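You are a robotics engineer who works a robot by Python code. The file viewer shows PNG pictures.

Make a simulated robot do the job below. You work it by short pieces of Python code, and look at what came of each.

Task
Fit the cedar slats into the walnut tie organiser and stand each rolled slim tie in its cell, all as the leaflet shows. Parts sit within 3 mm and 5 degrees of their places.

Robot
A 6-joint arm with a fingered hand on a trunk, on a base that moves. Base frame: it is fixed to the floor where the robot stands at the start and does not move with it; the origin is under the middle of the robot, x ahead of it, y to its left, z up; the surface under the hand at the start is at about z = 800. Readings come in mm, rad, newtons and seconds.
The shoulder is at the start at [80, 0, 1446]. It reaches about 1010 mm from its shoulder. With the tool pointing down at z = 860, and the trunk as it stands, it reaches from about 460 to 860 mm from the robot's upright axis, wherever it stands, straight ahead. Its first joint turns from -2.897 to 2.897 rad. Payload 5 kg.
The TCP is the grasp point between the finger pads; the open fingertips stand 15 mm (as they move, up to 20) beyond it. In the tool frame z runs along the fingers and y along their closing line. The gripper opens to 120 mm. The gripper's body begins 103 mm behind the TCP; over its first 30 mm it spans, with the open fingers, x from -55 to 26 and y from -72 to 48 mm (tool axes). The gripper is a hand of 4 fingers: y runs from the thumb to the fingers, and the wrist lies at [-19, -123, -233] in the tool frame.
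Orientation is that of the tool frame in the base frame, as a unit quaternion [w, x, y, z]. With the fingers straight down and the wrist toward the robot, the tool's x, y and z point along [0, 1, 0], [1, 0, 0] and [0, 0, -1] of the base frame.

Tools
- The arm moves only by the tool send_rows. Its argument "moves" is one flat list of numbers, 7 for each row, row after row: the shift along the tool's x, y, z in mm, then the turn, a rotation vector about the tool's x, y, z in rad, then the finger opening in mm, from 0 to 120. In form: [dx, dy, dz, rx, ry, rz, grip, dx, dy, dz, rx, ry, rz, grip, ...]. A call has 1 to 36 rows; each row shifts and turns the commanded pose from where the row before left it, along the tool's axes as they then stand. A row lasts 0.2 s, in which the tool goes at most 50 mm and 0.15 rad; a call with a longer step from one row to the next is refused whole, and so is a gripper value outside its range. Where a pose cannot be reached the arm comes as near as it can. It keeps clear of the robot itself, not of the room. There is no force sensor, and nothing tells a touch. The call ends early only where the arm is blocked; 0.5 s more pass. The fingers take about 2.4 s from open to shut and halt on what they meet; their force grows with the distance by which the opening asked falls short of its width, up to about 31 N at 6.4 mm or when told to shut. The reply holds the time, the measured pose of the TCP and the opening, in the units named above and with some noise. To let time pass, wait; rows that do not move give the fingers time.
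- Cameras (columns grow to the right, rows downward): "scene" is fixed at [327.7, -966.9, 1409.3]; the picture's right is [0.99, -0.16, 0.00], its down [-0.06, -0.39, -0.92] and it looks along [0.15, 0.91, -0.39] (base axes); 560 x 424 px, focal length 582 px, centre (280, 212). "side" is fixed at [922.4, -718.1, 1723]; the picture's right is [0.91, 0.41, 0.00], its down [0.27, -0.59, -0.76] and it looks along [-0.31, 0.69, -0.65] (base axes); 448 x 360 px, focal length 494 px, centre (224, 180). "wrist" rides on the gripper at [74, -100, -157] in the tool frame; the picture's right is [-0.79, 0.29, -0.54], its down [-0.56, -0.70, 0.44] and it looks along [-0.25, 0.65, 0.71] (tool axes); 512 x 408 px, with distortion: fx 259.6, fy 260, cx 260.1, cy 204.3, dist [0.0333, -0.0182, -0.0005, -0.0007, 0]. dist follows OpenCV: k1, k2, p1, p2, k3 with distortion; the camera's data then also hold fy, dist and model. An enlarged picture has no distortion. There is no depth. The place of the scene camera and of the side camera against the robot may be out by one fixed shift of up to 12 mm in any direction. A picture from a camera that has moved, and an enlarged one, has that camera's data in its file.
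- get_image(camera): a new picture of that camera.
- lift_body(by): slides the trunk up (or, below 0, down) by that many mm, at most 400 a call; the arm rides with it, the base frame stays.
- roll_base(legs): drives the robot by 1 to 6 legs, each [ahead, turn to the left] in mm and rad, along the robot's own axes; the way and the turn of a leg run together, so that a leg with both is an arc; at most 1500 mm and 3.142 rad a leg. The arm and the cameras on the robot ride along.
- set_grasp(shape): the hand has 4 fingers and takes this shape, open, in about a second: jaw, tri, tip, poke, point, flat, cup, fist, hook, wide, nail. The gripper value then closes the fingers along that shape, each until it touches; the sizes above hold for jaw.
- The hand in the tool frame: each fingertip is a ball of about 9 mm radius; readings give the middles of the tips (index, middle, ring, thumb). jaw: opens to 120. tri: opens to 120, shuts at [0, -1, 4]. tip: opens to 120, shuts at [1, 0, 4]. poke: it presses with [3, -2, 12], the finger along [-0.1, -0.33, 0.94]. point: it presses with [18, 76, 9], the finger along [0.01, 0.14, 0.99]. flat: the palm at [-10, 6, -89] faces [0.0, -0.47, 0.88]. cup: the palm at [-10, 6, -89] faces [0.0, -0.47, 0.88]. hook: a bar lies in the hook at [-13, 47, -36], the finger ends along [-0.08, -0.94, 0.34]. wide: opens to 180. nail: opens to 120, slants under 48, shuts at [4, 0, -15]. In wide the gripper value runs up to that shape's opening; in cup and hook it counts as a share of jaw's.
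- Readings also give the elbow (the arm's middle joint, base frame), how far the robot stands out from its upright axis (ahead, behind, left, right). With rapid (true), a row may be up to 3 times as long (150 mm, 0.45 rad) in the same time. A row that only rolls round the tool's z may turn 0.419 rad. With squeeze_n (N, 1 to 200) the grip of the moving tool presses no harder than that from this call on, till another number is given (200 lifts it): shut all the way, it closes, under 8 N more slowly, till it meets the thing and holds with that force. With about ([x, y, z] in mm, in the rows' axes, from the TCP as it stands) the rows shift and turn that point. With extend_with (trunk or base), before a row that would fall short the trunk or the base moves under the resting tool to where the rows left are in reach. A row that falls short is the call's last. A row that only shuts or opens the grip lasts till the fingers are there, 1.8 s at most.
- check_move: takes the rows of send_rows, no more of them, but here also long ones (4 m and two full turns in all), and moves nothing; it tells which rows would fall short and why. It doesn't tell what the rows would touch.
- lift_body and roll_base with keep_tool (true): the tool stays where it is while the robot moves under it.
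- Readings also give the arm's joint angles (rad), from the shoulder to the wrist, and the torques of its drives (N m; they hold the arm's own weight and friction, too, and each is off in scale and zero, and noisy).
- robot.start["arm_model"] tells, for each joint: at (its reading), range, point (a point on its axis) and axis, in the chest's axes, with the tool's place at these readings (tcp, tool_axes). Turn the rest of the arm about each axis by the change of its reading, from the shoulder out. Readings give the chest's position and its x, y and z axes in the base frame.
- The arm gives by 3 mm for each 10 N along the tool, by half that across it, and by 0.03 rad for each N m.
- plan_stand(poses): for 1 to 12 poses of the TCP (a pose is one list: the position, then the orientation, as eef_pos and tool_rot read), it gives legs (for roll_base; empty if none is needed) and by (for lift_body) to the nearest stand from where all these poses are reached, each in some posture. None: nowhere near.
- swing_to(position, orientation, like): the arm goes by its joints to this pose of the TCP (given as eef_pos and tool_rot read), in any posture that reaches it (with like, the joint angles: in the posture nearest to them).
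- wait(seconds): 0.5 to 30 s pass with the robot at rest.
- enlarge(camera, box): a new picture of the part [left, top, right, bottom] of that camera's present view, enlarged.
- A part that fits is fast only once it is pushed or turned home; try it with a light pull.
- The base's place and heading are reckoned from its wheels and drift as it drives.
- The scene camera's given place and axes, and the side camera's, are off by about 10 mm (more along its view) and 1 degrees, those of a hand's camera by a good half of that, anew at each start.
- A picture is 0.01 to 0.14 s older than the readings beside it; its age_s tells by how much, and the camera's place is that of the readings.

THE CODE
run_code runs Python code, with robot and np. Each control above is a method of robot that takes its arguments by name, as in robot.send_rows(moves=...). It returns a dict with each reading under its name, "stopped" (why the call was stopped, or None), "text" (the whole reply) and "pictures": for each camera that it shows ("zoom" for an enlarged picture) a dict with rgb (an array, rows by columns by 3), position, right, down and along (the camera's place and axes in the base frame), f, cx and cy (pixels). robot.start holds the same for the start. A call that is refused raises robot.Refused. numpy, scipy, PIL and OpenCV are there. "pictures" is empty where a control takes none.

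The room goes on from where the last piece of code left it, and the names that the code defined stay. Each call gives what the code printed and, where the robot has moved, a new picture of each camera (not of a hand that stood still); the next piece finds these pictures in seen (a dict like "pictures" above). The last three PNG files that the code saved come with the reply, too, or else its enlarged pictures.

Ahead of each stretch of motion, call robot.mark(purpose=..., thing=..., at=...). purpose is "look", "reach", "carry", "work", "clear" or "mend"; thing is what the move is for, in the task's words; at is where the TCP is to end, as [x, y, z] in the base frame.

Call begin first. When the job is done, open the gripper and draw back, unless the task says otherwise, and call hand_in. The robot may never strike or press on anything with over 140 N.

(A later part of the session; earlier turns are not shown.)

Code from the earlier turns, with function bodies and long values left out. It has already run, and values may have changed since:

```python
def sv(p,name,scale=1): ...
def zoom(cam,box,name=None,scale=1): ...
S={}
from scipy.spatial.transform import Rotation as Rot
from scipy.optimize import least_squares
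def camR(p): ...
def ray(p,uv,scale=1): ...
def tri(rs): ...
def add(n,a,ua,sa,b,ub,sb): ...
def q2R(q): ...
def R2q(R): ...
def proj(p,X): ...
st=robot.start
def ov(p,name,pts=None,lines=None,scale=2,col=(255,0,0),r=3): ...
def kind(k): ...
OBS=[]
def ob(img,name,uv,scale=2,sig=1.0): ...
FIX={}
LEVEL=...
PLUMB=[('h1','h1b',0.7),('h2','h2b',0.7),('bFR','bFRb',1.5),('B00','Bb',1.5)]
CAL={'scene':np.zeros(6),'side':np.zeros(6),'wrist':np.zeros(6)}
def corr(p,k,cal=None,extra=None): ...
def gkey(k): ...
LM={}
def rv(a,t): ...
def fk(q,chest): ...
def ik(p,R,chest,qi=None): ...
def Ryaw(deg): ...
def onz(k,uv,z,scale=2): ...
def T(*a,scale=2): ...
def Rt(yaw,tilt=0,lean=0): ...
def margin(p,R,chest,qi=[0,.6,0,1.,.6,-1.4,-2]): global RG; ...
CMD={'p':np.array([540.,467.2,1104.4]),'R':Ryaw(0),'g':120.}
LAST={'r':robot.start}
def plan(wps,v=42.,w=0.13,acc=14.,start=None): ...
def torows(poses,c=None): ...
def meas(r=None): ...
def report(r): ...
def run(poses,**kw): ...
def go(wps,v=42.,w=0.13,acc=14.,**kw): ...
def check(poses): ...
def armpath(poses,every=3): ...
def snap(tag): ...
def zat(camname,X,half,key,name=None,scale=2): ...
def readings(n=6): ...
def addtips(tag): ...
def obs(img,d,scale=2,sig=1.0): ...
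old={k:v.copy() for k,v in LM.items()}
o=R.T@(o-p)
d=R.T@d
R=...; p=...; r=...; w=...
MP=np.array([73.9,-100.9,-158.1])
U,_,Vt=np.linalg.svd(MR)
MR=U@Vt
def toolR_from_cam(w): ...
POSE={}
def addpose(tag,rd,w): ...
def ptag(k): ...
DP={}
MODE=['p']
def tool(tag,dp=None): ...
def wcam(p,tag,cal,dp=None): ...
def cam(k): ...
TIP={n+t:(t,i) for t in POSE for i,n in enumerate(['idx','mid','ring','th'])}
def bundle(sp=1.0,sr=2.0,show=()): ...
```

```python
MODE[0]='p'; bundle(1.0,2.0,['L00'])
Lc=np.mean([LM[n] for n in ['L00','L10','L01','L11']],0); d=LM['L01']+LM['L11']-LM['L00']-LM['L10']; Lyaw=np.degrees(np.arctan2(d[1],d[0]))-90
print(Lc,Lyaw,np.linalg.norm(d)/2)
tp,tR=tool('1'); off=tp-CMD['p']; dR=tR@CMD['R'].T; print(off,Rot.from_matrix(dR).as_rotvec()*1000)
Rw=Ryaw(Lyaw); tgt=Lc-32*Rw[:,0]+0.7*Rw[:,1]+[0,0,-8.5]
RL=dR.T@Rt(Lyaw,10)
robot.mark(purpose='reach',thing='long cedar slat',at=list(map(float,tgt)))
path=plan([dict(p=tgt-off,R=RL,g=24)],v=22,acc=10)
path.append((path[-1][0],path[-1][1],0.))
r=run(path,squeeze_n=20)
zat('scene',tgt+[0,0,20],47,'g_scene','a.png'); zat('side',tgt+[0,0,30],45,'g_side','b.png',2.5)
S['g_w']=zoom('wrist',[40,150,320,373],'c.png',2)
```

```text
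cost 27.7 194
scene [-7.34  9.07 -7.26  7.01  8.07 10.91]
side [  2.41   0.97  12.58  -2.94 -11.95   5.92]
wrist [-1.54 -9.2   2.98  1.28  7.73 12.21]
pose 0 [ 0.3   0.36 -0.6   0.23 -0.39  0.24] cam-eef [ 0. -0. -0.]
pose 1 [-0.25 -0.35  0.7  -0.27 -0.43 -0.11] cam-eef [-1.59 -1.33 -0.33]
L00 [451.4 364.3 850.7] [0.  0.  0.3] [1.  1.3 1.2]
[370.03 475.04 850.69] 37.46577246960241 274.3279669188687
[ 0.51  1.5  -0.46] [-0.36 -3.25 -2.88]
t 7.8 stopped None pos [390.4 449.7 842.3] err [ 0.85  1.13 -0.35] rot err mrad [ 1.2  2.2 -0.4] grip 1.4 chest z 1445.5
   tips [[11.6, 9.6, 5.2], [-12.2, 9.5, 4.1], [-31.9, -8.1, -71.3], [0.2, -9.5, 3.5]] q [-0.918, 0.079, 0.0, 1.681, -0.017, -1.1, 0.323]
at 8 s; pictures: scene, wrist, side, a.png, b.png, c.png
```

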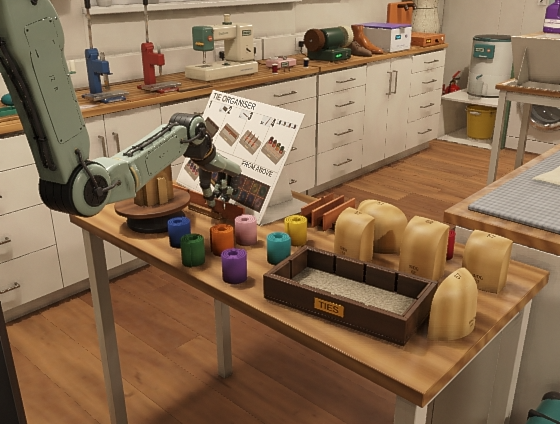

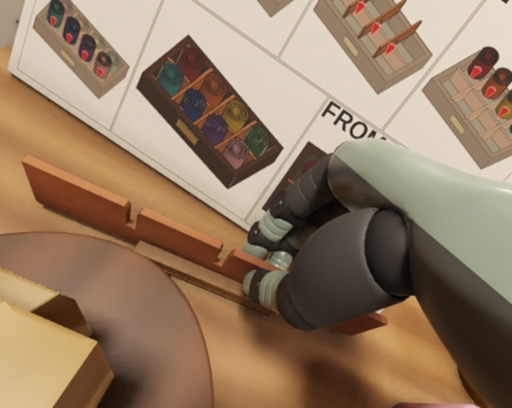

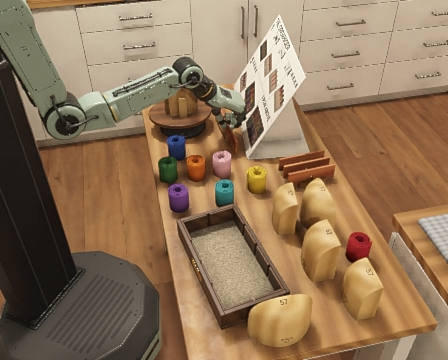

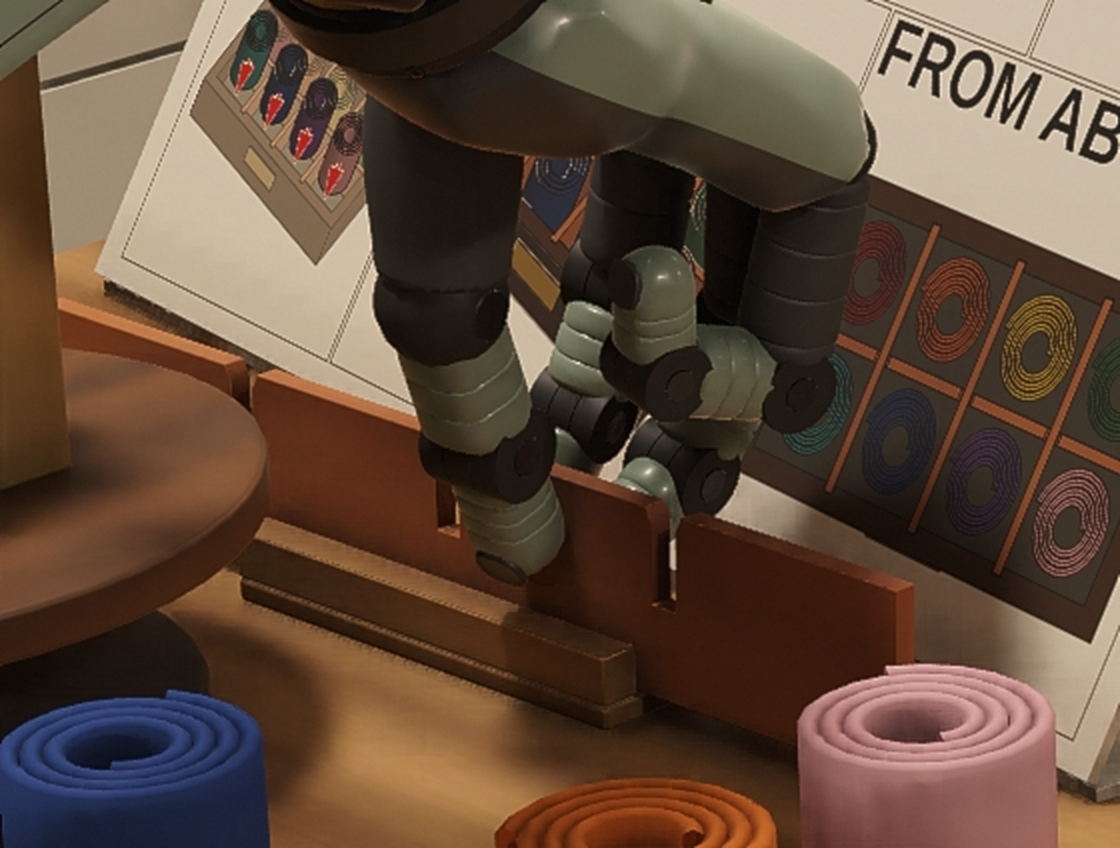

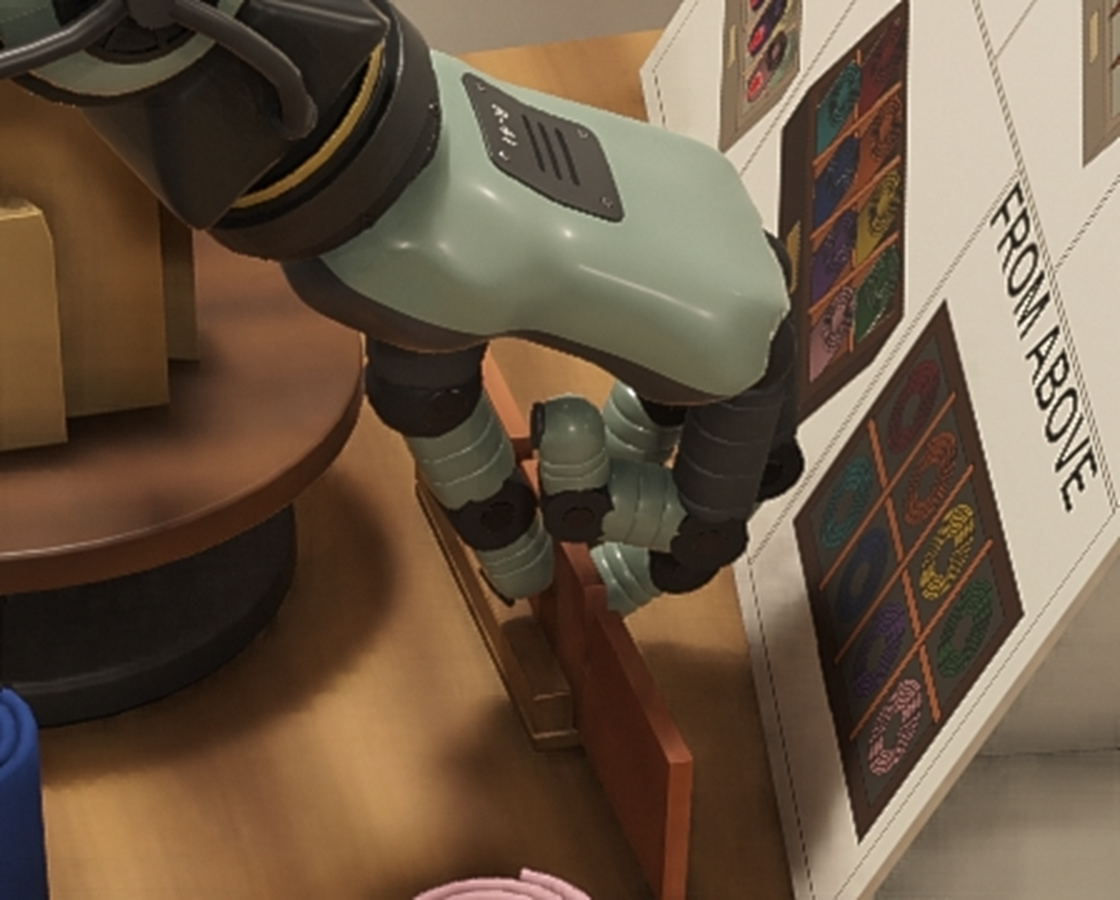

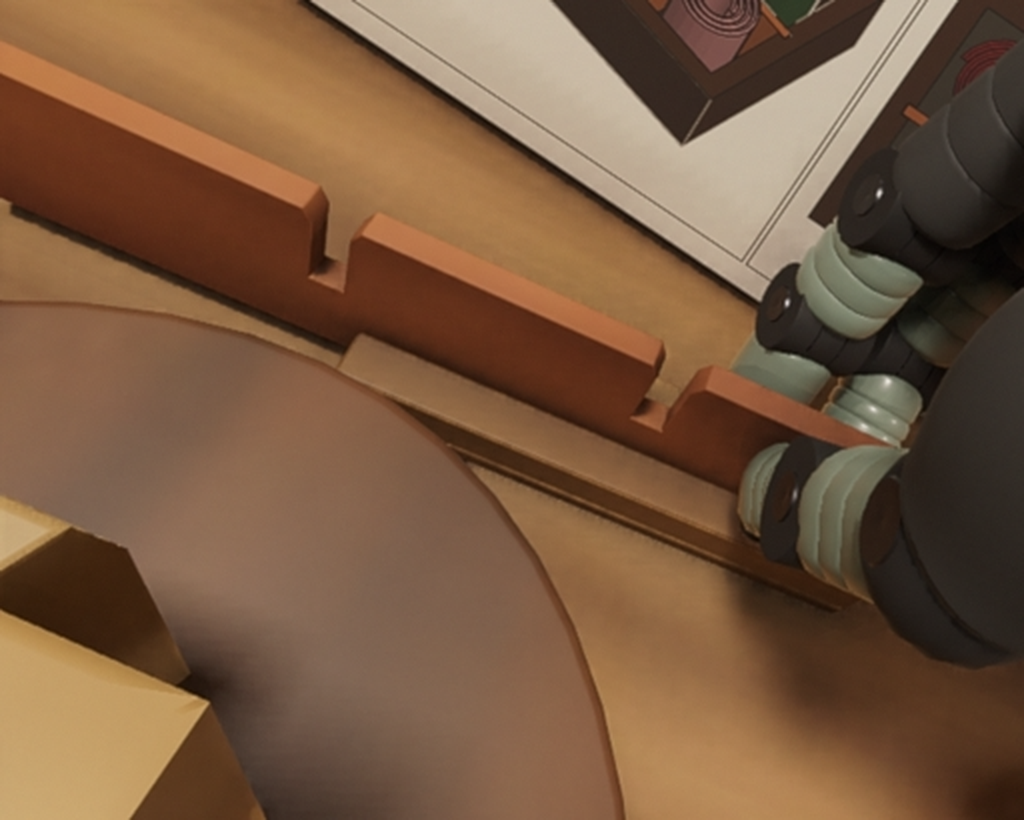

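```python
addpose('2',r,S['g_w']); print('cam-eef (tool)',POSE['2']['R'].T@(POSE['2']['pc']-POSE['2']['p']),POSE['1']['R'].T@(POSE['1']['pc']-POSE['1']['p']))
obs('g_w',dict(drB=(682,145),faBL=(808,216),h2=(208,702)),sig=1)
obs('g_scene',dict(ring2=(653,285)),sig=2); obs('g_side',dict(ring2=(570,428)),2.5,sig=1.5)
bundle(1.0,2.0,['L00'])
p,R=tool('2')
for n,a,b in [('thIP',(533,455),(492,519)),('ringDIP',(680,385),(572,520)),('ringPIP',(805,392),(706,549)),('midDIP',(713,487),(680,575)),('thMP',(490,315),(425,408))]:
    X,e=T('g_scene',a,'g_side',b+(2.5,)); print(n,R.T@(X-p),e)
for n,a,b in [('L00',(894,590),(671,764)),('L10',(913,583),(691,761))]:
    X,e=T('g_scene',a,'g_side',b+(2.5,)); print(n,X,X-LM[n],e)
S['g_wa']=zoom('wrist',[0,135,120,231],'a.png',2); S['g_wb']=zoom('wrist',[310,285,410,365],'b.png',2)
```

```text
cam-eef (tool) [ 3.   -1.59  0.06] [-0.14 -2.07  0.31]
cost 28.2 204
scene [-6.33  9.45 -7.27  7.16  7.62 10.67]
side [  3.07   1.39  12.38  -2.84 -12.15   5.48]
wrist [-1.46 -9.11  3.    1.76  7.48 12.11]
pose 0 [ 0.51  0.38 -0.73  0.2  -0.4   0.27] cam-eef [ 0. -0. -0.]
pose 1 [-0.03 -0.37  0.52 -0.37 -0.39 -0.04] cam-eef [-1.59 -1.33 -0.33]
pose 2 [-0.43 -0.    0.24  0.15 -0.19 -0.16] cam-eef [-3.07  1.37  0.49]
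L00 [451.7 364.3 850.5] [ 0.3 -0.  -0.2] [0.9 1.2 1. ]
thIP [-12.89 -21.59 -25.87] [0.18 0.18]
ringDIP [-43.9  -10.02 -53.2 ] [0.1 0.1]
ringPIP [-50.59  21.53 -44.69] [0.6 0.6]
midDIP [-22.79  24.13  -8.06] [0.17 0.17]
thMP [-14.28 -39.19 -66.14] [0.92 0.92]
L00 [455.09 367.8  850.63] [3.38 3.5  0.14] [0.43 0.43]
L10 [459.3  370.06 851.09] [3.37 2.07 0.64] [0.31 0.31]
at 8 s; pictures: a.png, b.png
```

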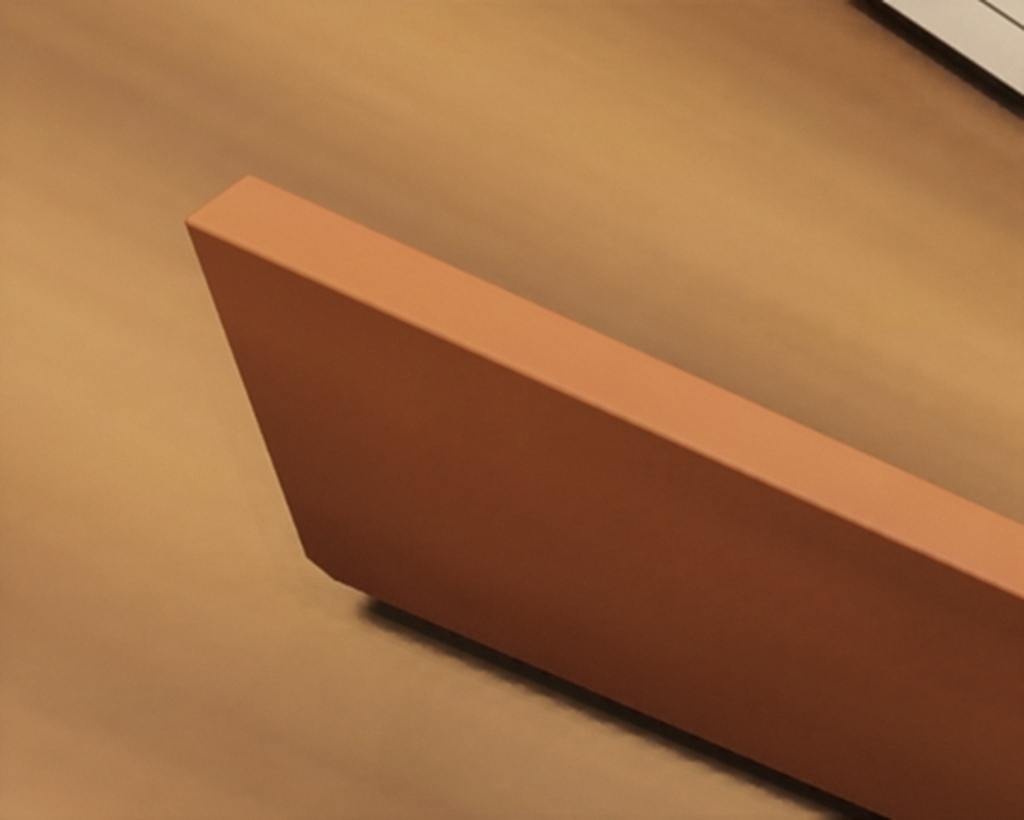

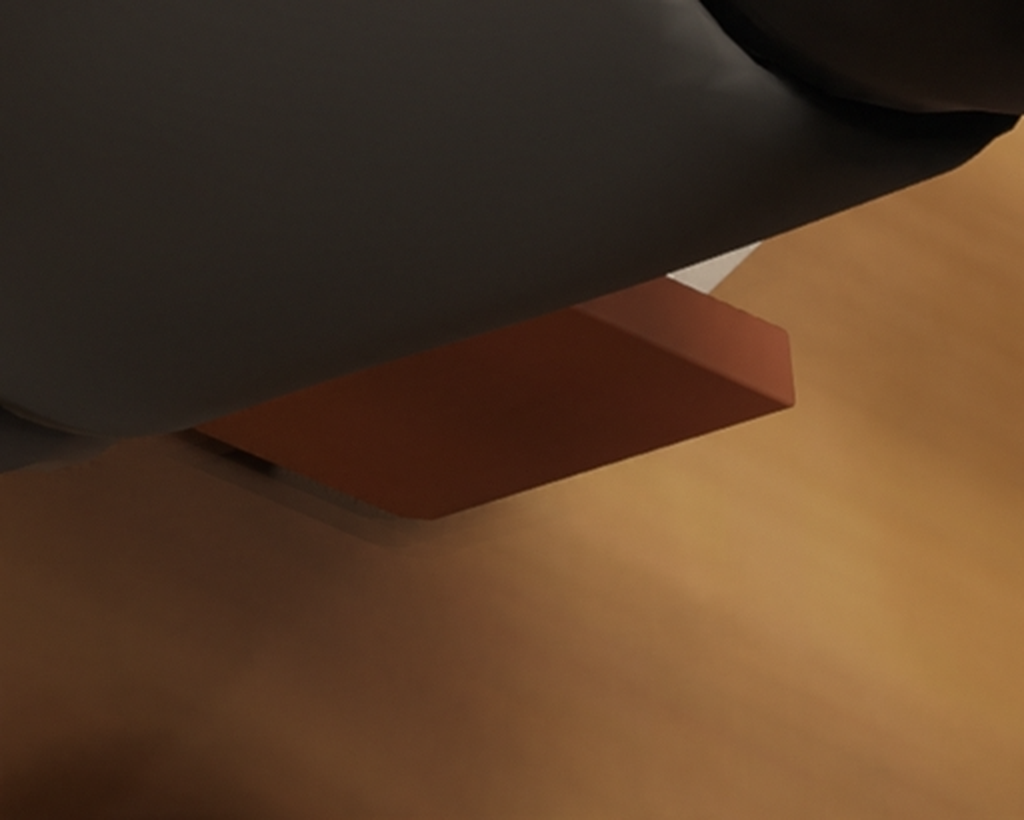

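```python
def fitpose(model,ob_,p0,R0_,free=None,prior=None):
    """ob_: (img,name,uv,scale). model(name,params)->xyz"""
    cams={o[0]:cam(o[0]) for o in ob_}; keys=list(free or {})
    def un(x):
        par=dict(PAR); par.update({k:x[6+i] for i,k in enumerate(keys)})
        return p0+x[:3],Rot.from_rotvec(x[3:6]/1000).as_matrix()@R0_,par
    def res(x):
        p,R,par=un(x)
        r=[proj(cams[o[0]],p+R@model(o[1],par))[0]-np.array(o[2])/o[3] for o in ob_]
        r.append(np.array([(x[6+i]-free[k][0])/free[k][1] for i,k in enumerate(keys)]))
        if prior is not None: r.append(x[:6]/prior)
        return np.concatenate(r)
    s=least_squares(res,np.r_[np.zeros(6),[free[k][0] for k in keys]],loss='soft_l1',f_scale=1.5)
    p,R,par=un(s.x); sd=np.sqrt(np.diag(np.linalg.pinv(s.jac.T@s.jac)))
    e=s.fun[:2*len(ob_)].reshape(-1,2)
    print('rms',np.sqrt((e**2).mean()).round(2),'sd',sd.round(2),{k:round(par[k],2) for k in keys})
    for o,ee in zip(ob_,e):
        if np.linalg.norm(ee)>2.5: print('   off',o[0],o[1],ee)
    return p,R,par
PAR=dict(L=274.3,t=5.7,H=44.,c=2.,P=68.3,nw=7.,nc=2.,nd=22.,Ls=139.)
def lmodel(n,q):
    L,t,H,c,P,nw,nc,nd=[q[k] for k in ['L','t','H','c','P','nw','nc','nd']]
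    if n[0]=='L': return np.array([(L/2 if n[2]=='1' else -L/2),(t/2 if n[1]=='1' else -t/2),0])
    if n[0]=='U': return np.array([(L/2 if n[2]=='1' else -L/2),(t/2 if n[1]=='1' else -t/2),-H+c])
    if n[0]=='V': return np.array([(L/2-c)*(1 if n[2]=='1' else -1),(t/2 if n[1]=='1' else -t/2),-H])
    x={'1':P,'2':0,'3':-P}[n[1]]; k=n[2]
    return np.array({'a':(x+nw/2+nc,-t/2,0),'b':(x+nw/2+nc,t/2,0),'c':(x-nw/2-nc,-t/2,0),'d':(x-nw/2-nc,t/2,0),'e':(x+nw/2,-t/2,-nd),'f':(x-nw/2,-t/2,-nd),'g':(x+nw/2,t/2,-nd),'h':(x-nw/2,t/2,-nd)}[k])
def Rz(deg): return Rot.from_euler('z',deg,degrees=True).as_matrix()
def O(img,d,scale=2): return [(img,n,uv,scale) for n,uv in d.items()]
def ypr(R): return np.degrees(Rot.from_matrix(R).as_euler('ZYX')).round(2)
# model axes: X toward far end, Y across, Z up (mirror-symmetric body, so use -Y for the finger side)
def lm(n,q): v=lmodel(n,q); return v*np.array([1,-1,1])
o0=[(o[0],o[1],o[2],1) for o in OBS if o[1][0]=='L' or o[1][:2] in('n1','n2')]+O('h1_wa',dict(U01=(164,391),V01=(188,411),n1e=(751,594),n1g=(784,549),n1f=(816,624)))+O('long_side',dict(U10=(535,649),U00=(517,651)))+O('long_scene',dict(n3a=(688,384),n3b=(704,376),n3c=(718,399),n3d=(735,392),n3e=(694,483),n3f=(716,493)))
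p,R,par=fitpose(lm,o0,Lc,Rz(Lyaw+90),{k:(PAR[k],3) for k in ['L','t','H','c','P','nw','nc','nd']}); print(p,ypr(R)); PAR.update(par)
o1=O('g_wa',dict(L01=(186,222),L11=(250,175),U01=(307,557),V01=(335,579)))+O('g_wb',dict(L00=(795,405),L10=(789,333),U00=(433,519)))+O('g_scene',dict(L00=(894,590),L10=(913,583),n3a=(644,507),n3c=(677,523),n3f=(675,612)))+O('g_side',dict(L00=(671,764),L10=(691,761)),2.5)+O('g_w',dict(n1a=(300,207),n1b=(318,185),n1c=(361,237),n1d=(378,213),n1e=(309,276),n1f=(343,293),n2e=(632,417),n2f=(661,432),n2c=(694,392),n2d=(707,366)))
p1,R1,_=fitpose(lm,o1,p,R); print(p1,ypr(R1))
tp,tR=tool('2'); print('in tool',tR.T@(p1-tp),tR.T@R1)
```

```text
rms 0.64 sd [0.07 0.09 0.11 2.89 3.16 1.17 0.41 0.11 0.33 0.19 0.11 0.21 0.13 0.21] {'L': np.float64(273.85), 't': np.float64(5.62), 'H': np.float64(43.3), 'c': np.float64(2.31), 'P': np.float64(67.99), 'nw': np.float64(7.05), 'nc': np.float64(1.96), 'nd': np.float64(22.11)}
[370.28 475.4  850.44] [127.54  -0.    -0.05]
rms 1.3 sd [0.08 0.13 0.12 2.43 2.7  0.72] {}
   off g_scene n3c [ 2.12 -2.34]
   off g_w n2c [ 5.49 -1.44]
   off g_w n2d [ 3.28 -0.57]
[369.22 474.2  851.35] [130.    -0.11   2.38]
in tool [33.13 -1.42 -2.94] [[ 0.98 -0.03  0.18]
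 [-0.04 -1.    0.04]
 [ 0.18 -0.04 -0.98]]
at 8 s; pictures: none, as the robot has not moved
```

```python
robot.mark(purpose='carry',thing='long cedar slat',at=[635.,-55.,845.])
r=go([dict(p=CMD['p']+[0,0,22],v=10,r=0),dict(p=CMD['p']+[0,0,85],v=30)])
addpose('3',r,robot.get_image(camera='wrist')['pictures']['wrist'])
c=meas()[0]+[-20,25,-20]
zat('scene',c,55,'l_scene','a.png'); zat('side',c,45,'l_side','b.png',2.5)
S['l_w']=zoom('wrist',[0,110,400,408],'c.png',2)
```

```text
t 9.5 stopped None pos [389.9 448.6 927.3] err [ 0.35  0.03 -0.35] rot err mrad [ 3.   1.3 -0.6] grip 1.4 chest z 1445.5
   tips [[11.6, 9.6, 5.2], [-12.2, 9.5, 4.1], [-32.8, -5.0, -78.4], [0.2, -9.5, 3.5]] q [-0.916, 0.119, 0.0, 1.883, -0.016, -1.34, 0.318]
at 10 s; pictures: scene, wrist, side, a.png, b.png, c.png
```

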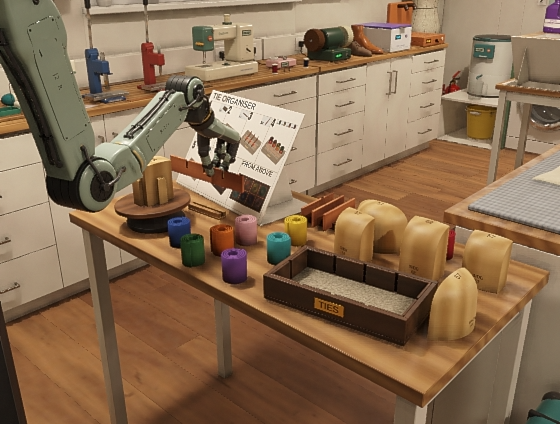

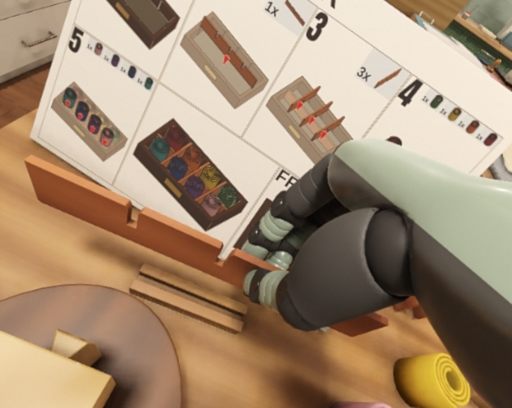

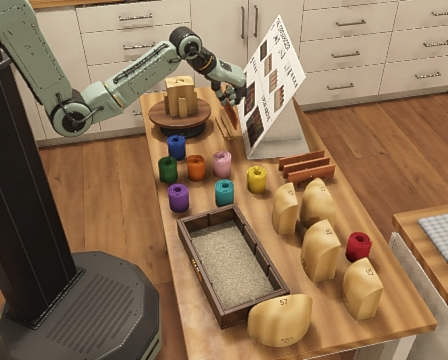

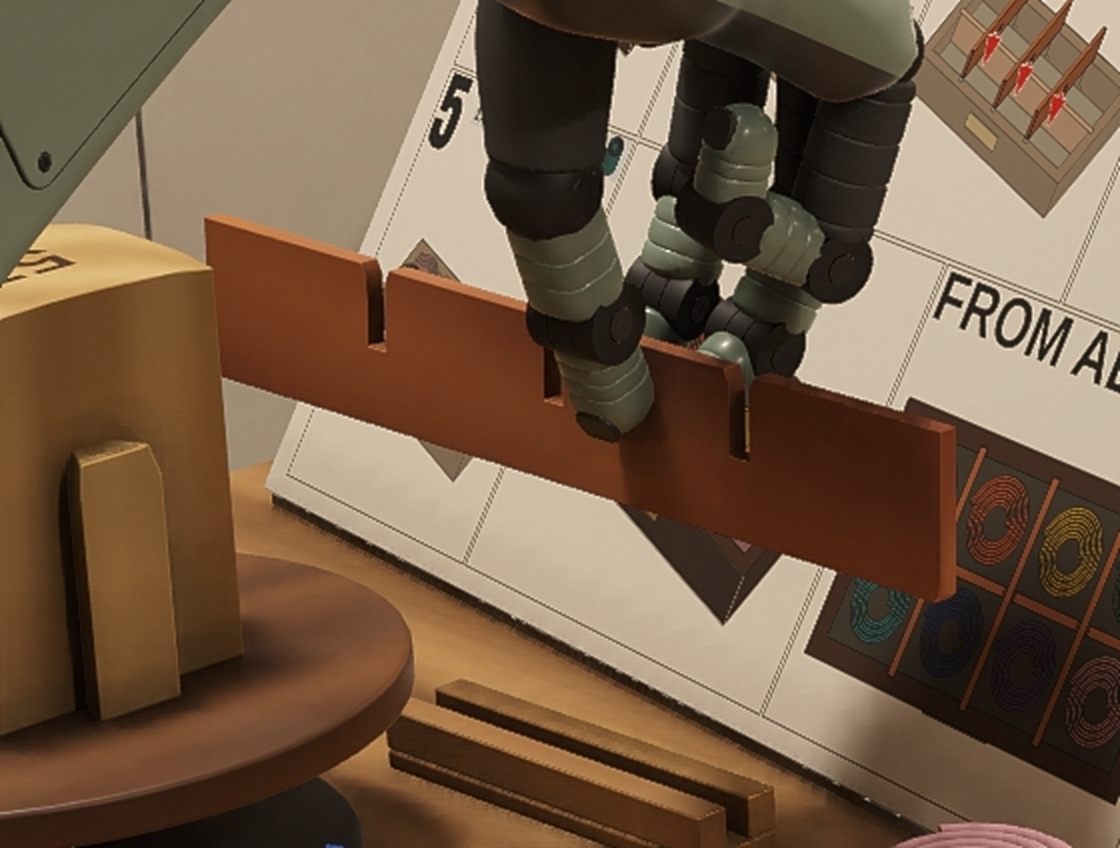

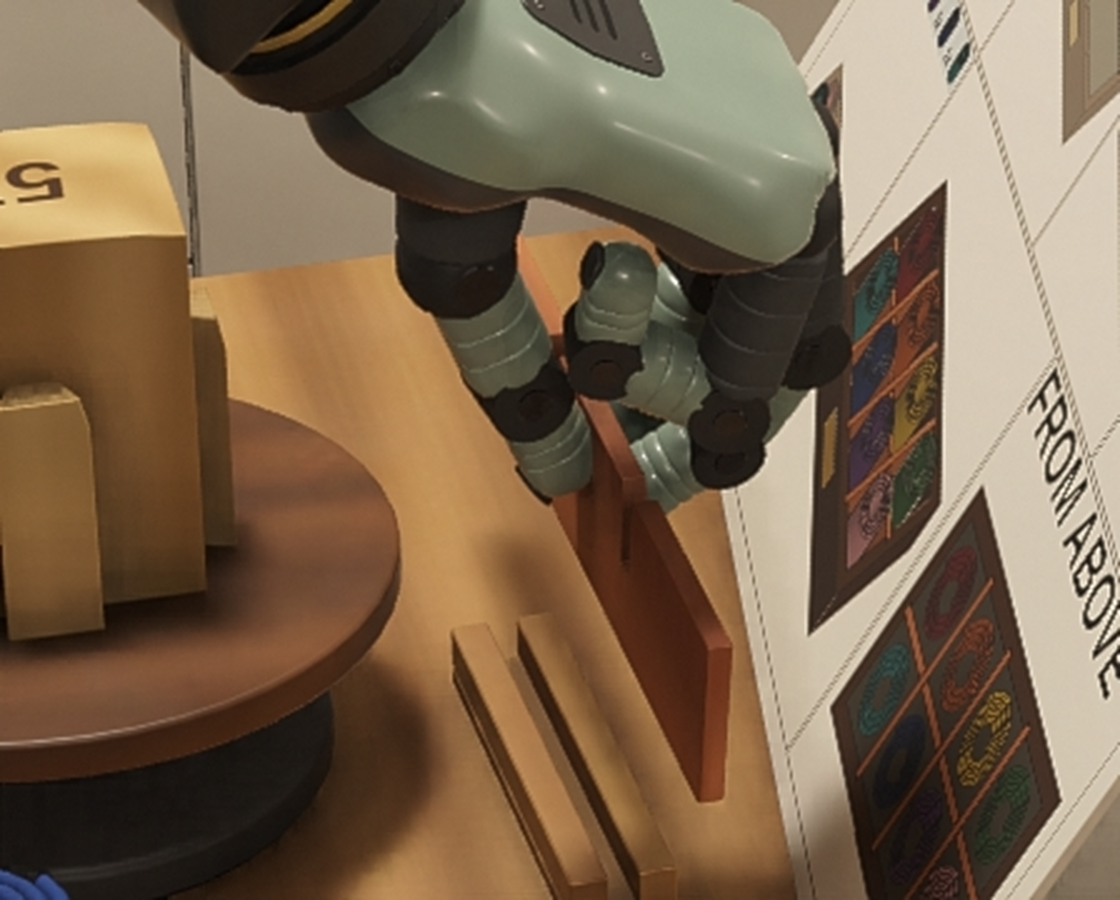

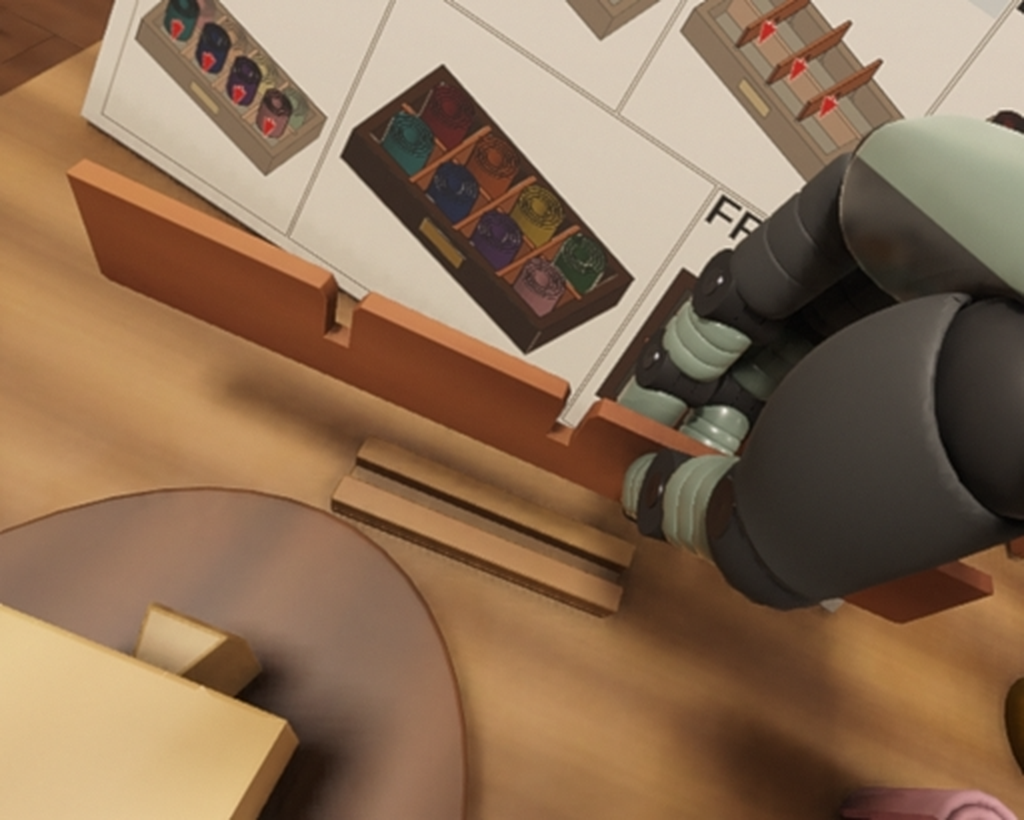

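```python
obs('l_w',dict(drB=(527,353),faBL=(597,394),faTL=(683,268),h2=(298,738),lfBL=(82,114)),sig=1)
obs('l_scene',dict(ring3=(741,136)),sig=2); obs('l_side',dict(ring3=(620,274)),2.5,sig=1.5)
bundle(0.8,2.0)
S['l_wa']=zoom('wrist',[0,135,120,231]); S['l_wb']=zoom('wrist',[310,285,410,365])
sv(S['l_wa'],'a.png',2); sv(S['l_wb'],'b.png',2)
S['l_wc']=zoom('wrist',[115,185,245,289],'c.png',2)
```

```text
cost 37.9 218
scene [-5.56  9.99 -8.    7.39  7.26  9.92]
side [  3.64   1.    11.    -3.43 -12.47   4.46]
wrist [-1.45 -8.76  3.2   3.16  7.5  12.48]
pose 0 [ 0.37  0.23 -0.61  0.04 -0.16  0.34] cam-eef [ 0. -0. -0.]
pose 1 [-0.07 -0.99  0.47  0.41 -0.67  0.93] cam-eef [-1.59 -1.33 -0.33]
pose 2 [-0.44 -0.62  0.2   1.19 -0.42  0.78] cam-eef [-3.07  1.37  0.49]
pose 3 [ 0.15  2.58 -0.05 -1.6   0.23 -2.61] cam-eef [-1.14  1.92  0.39]
at 10 s; pictures: a.png, b.png, c.png
```

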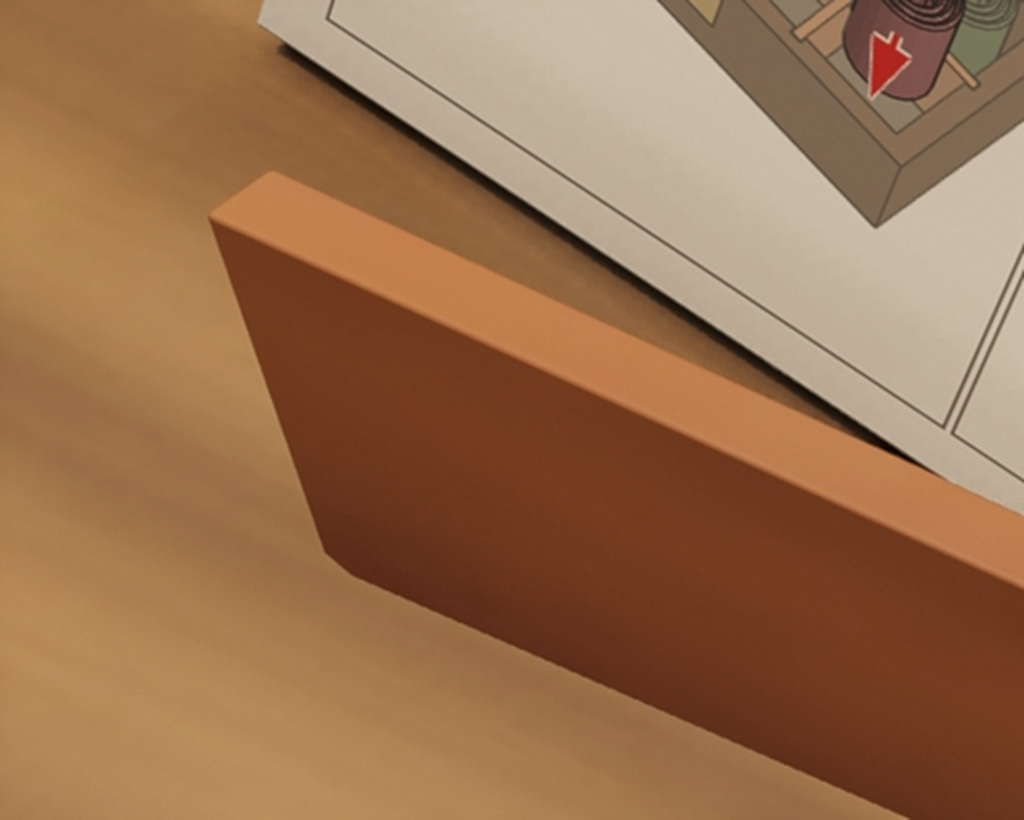

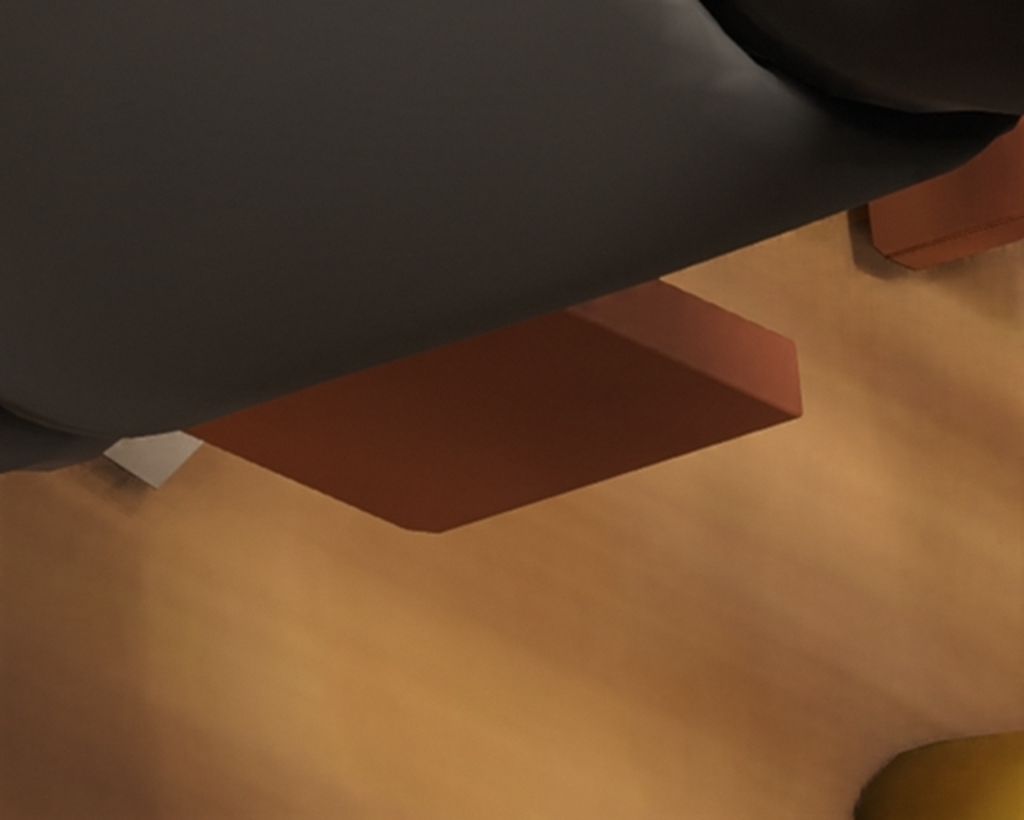

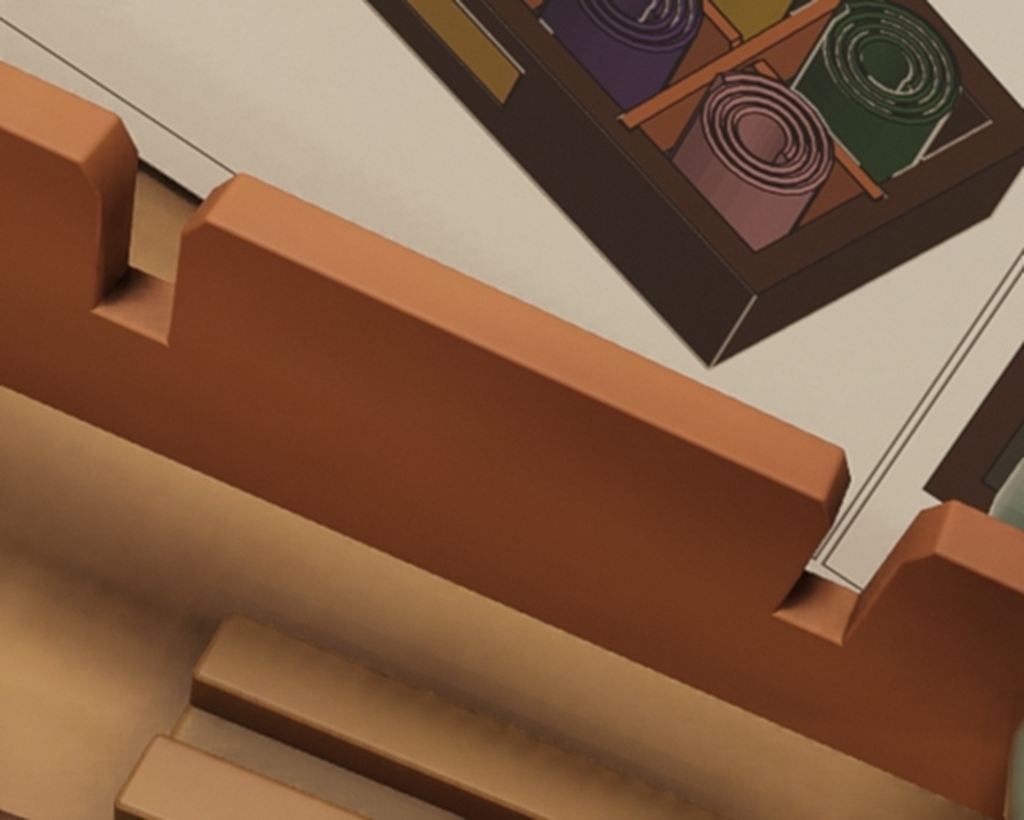

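```python
S['bl_scene']=zoom('scene',[258,240,351,310],'a.png',2)
S['br_scene']=zoom('scene',[352,262,445,350],'b.png',2)
S['bl_side']=zoom('side',[172,198,262,270],'c.png',2.5)
```

```text
at 10 s; pictures: a.png, b.png, c.png
```

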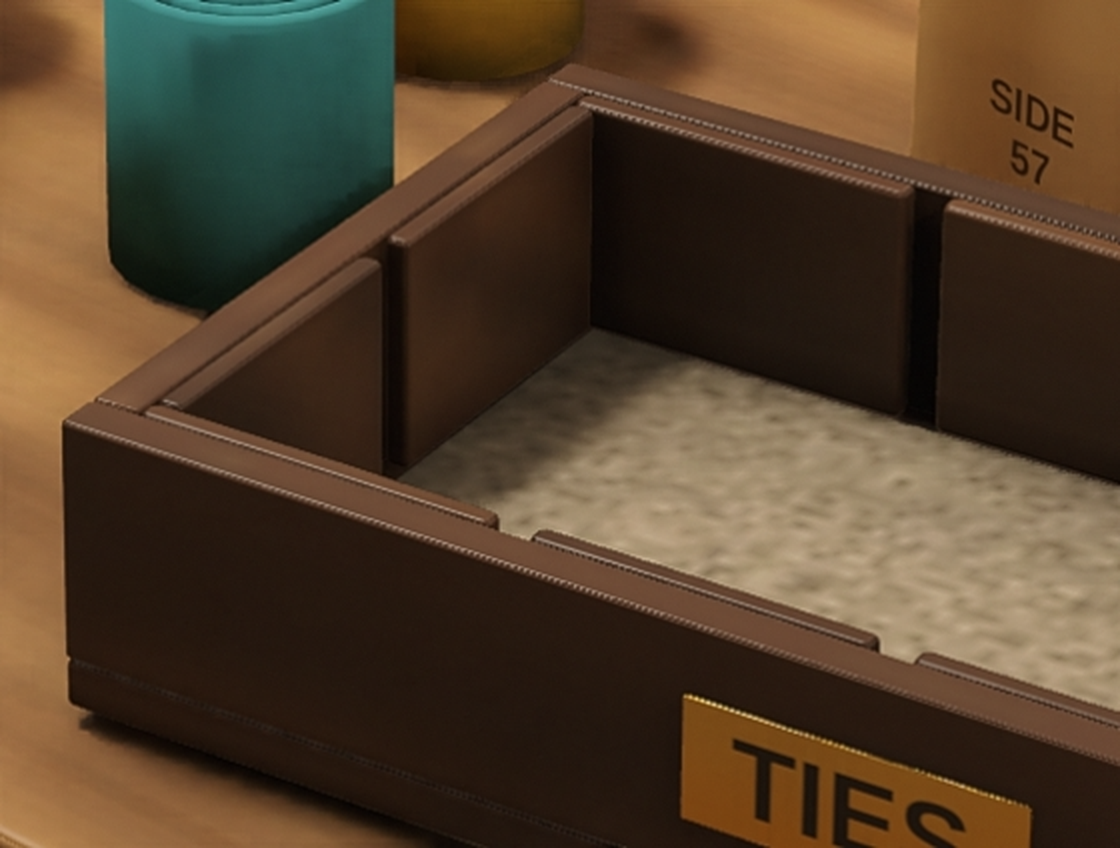

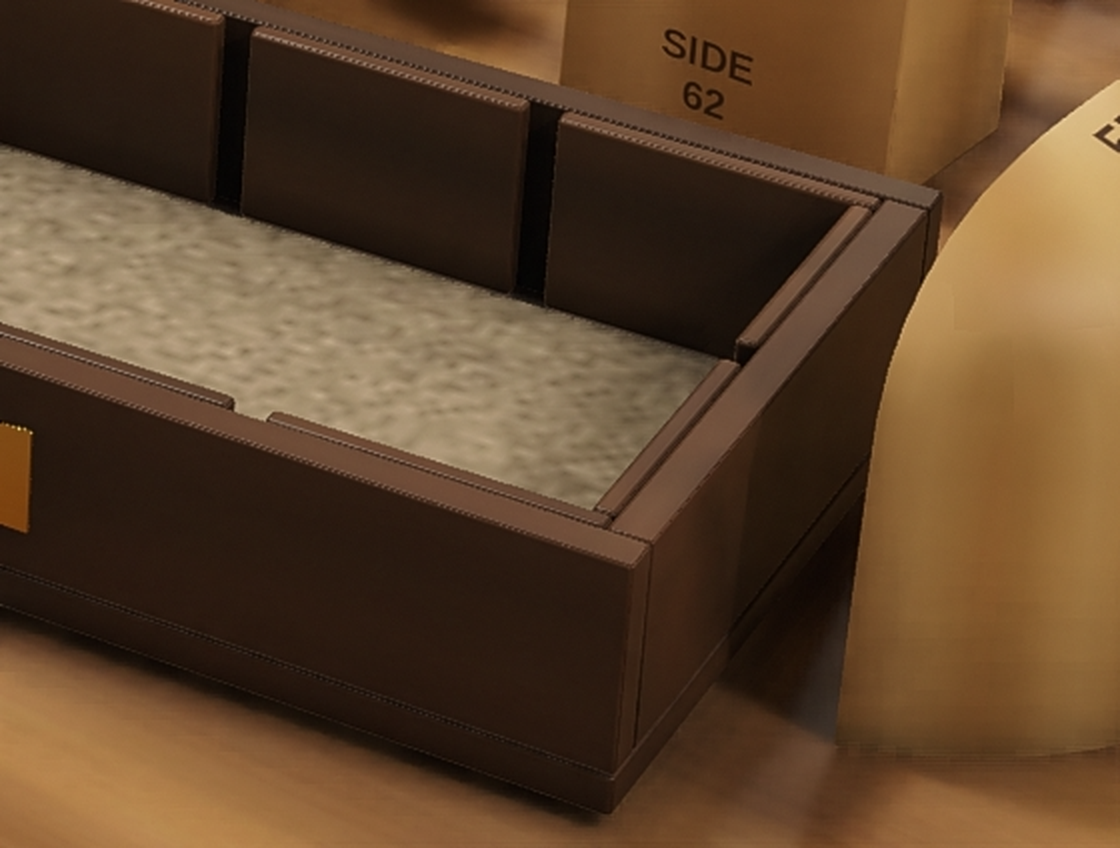

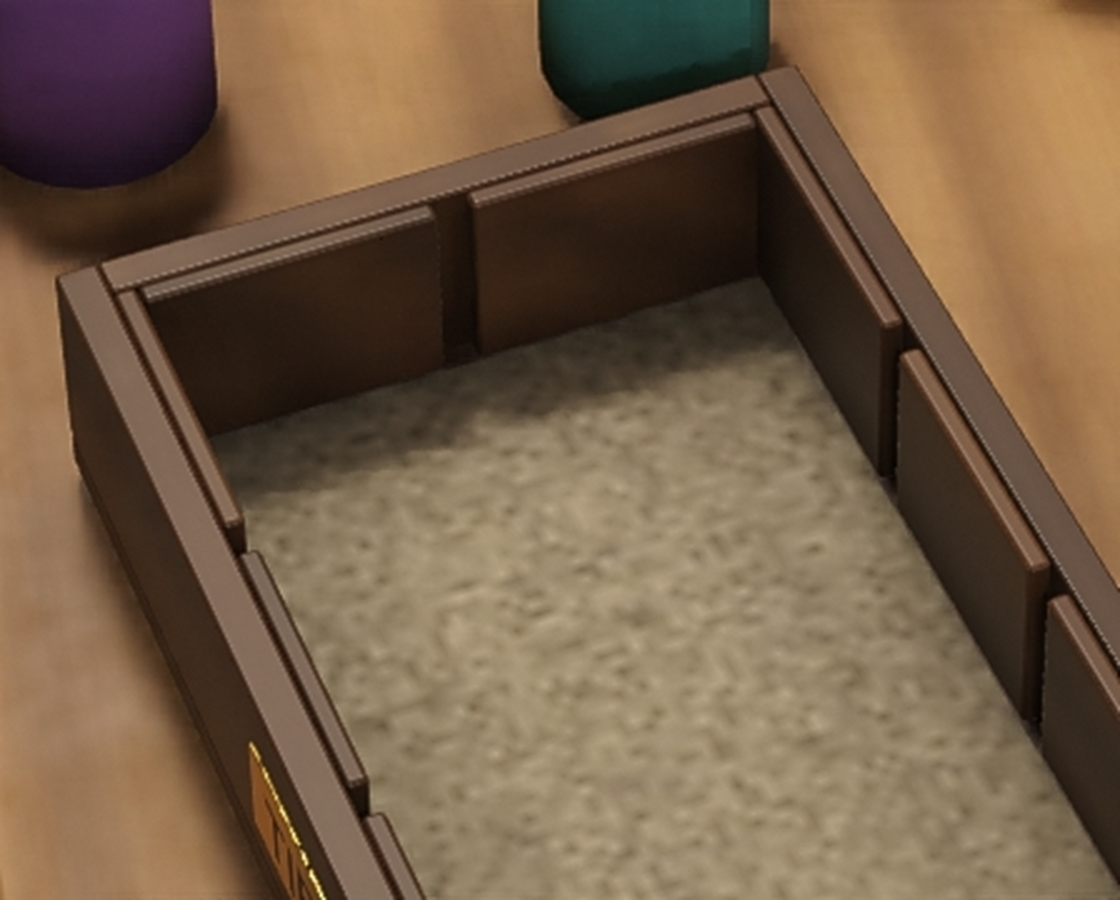

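```python
S['br_side']=zoom('side',[203,260,293,332],'a.png',2.5)
```

```text
at 10 s; pictures: a.png
```

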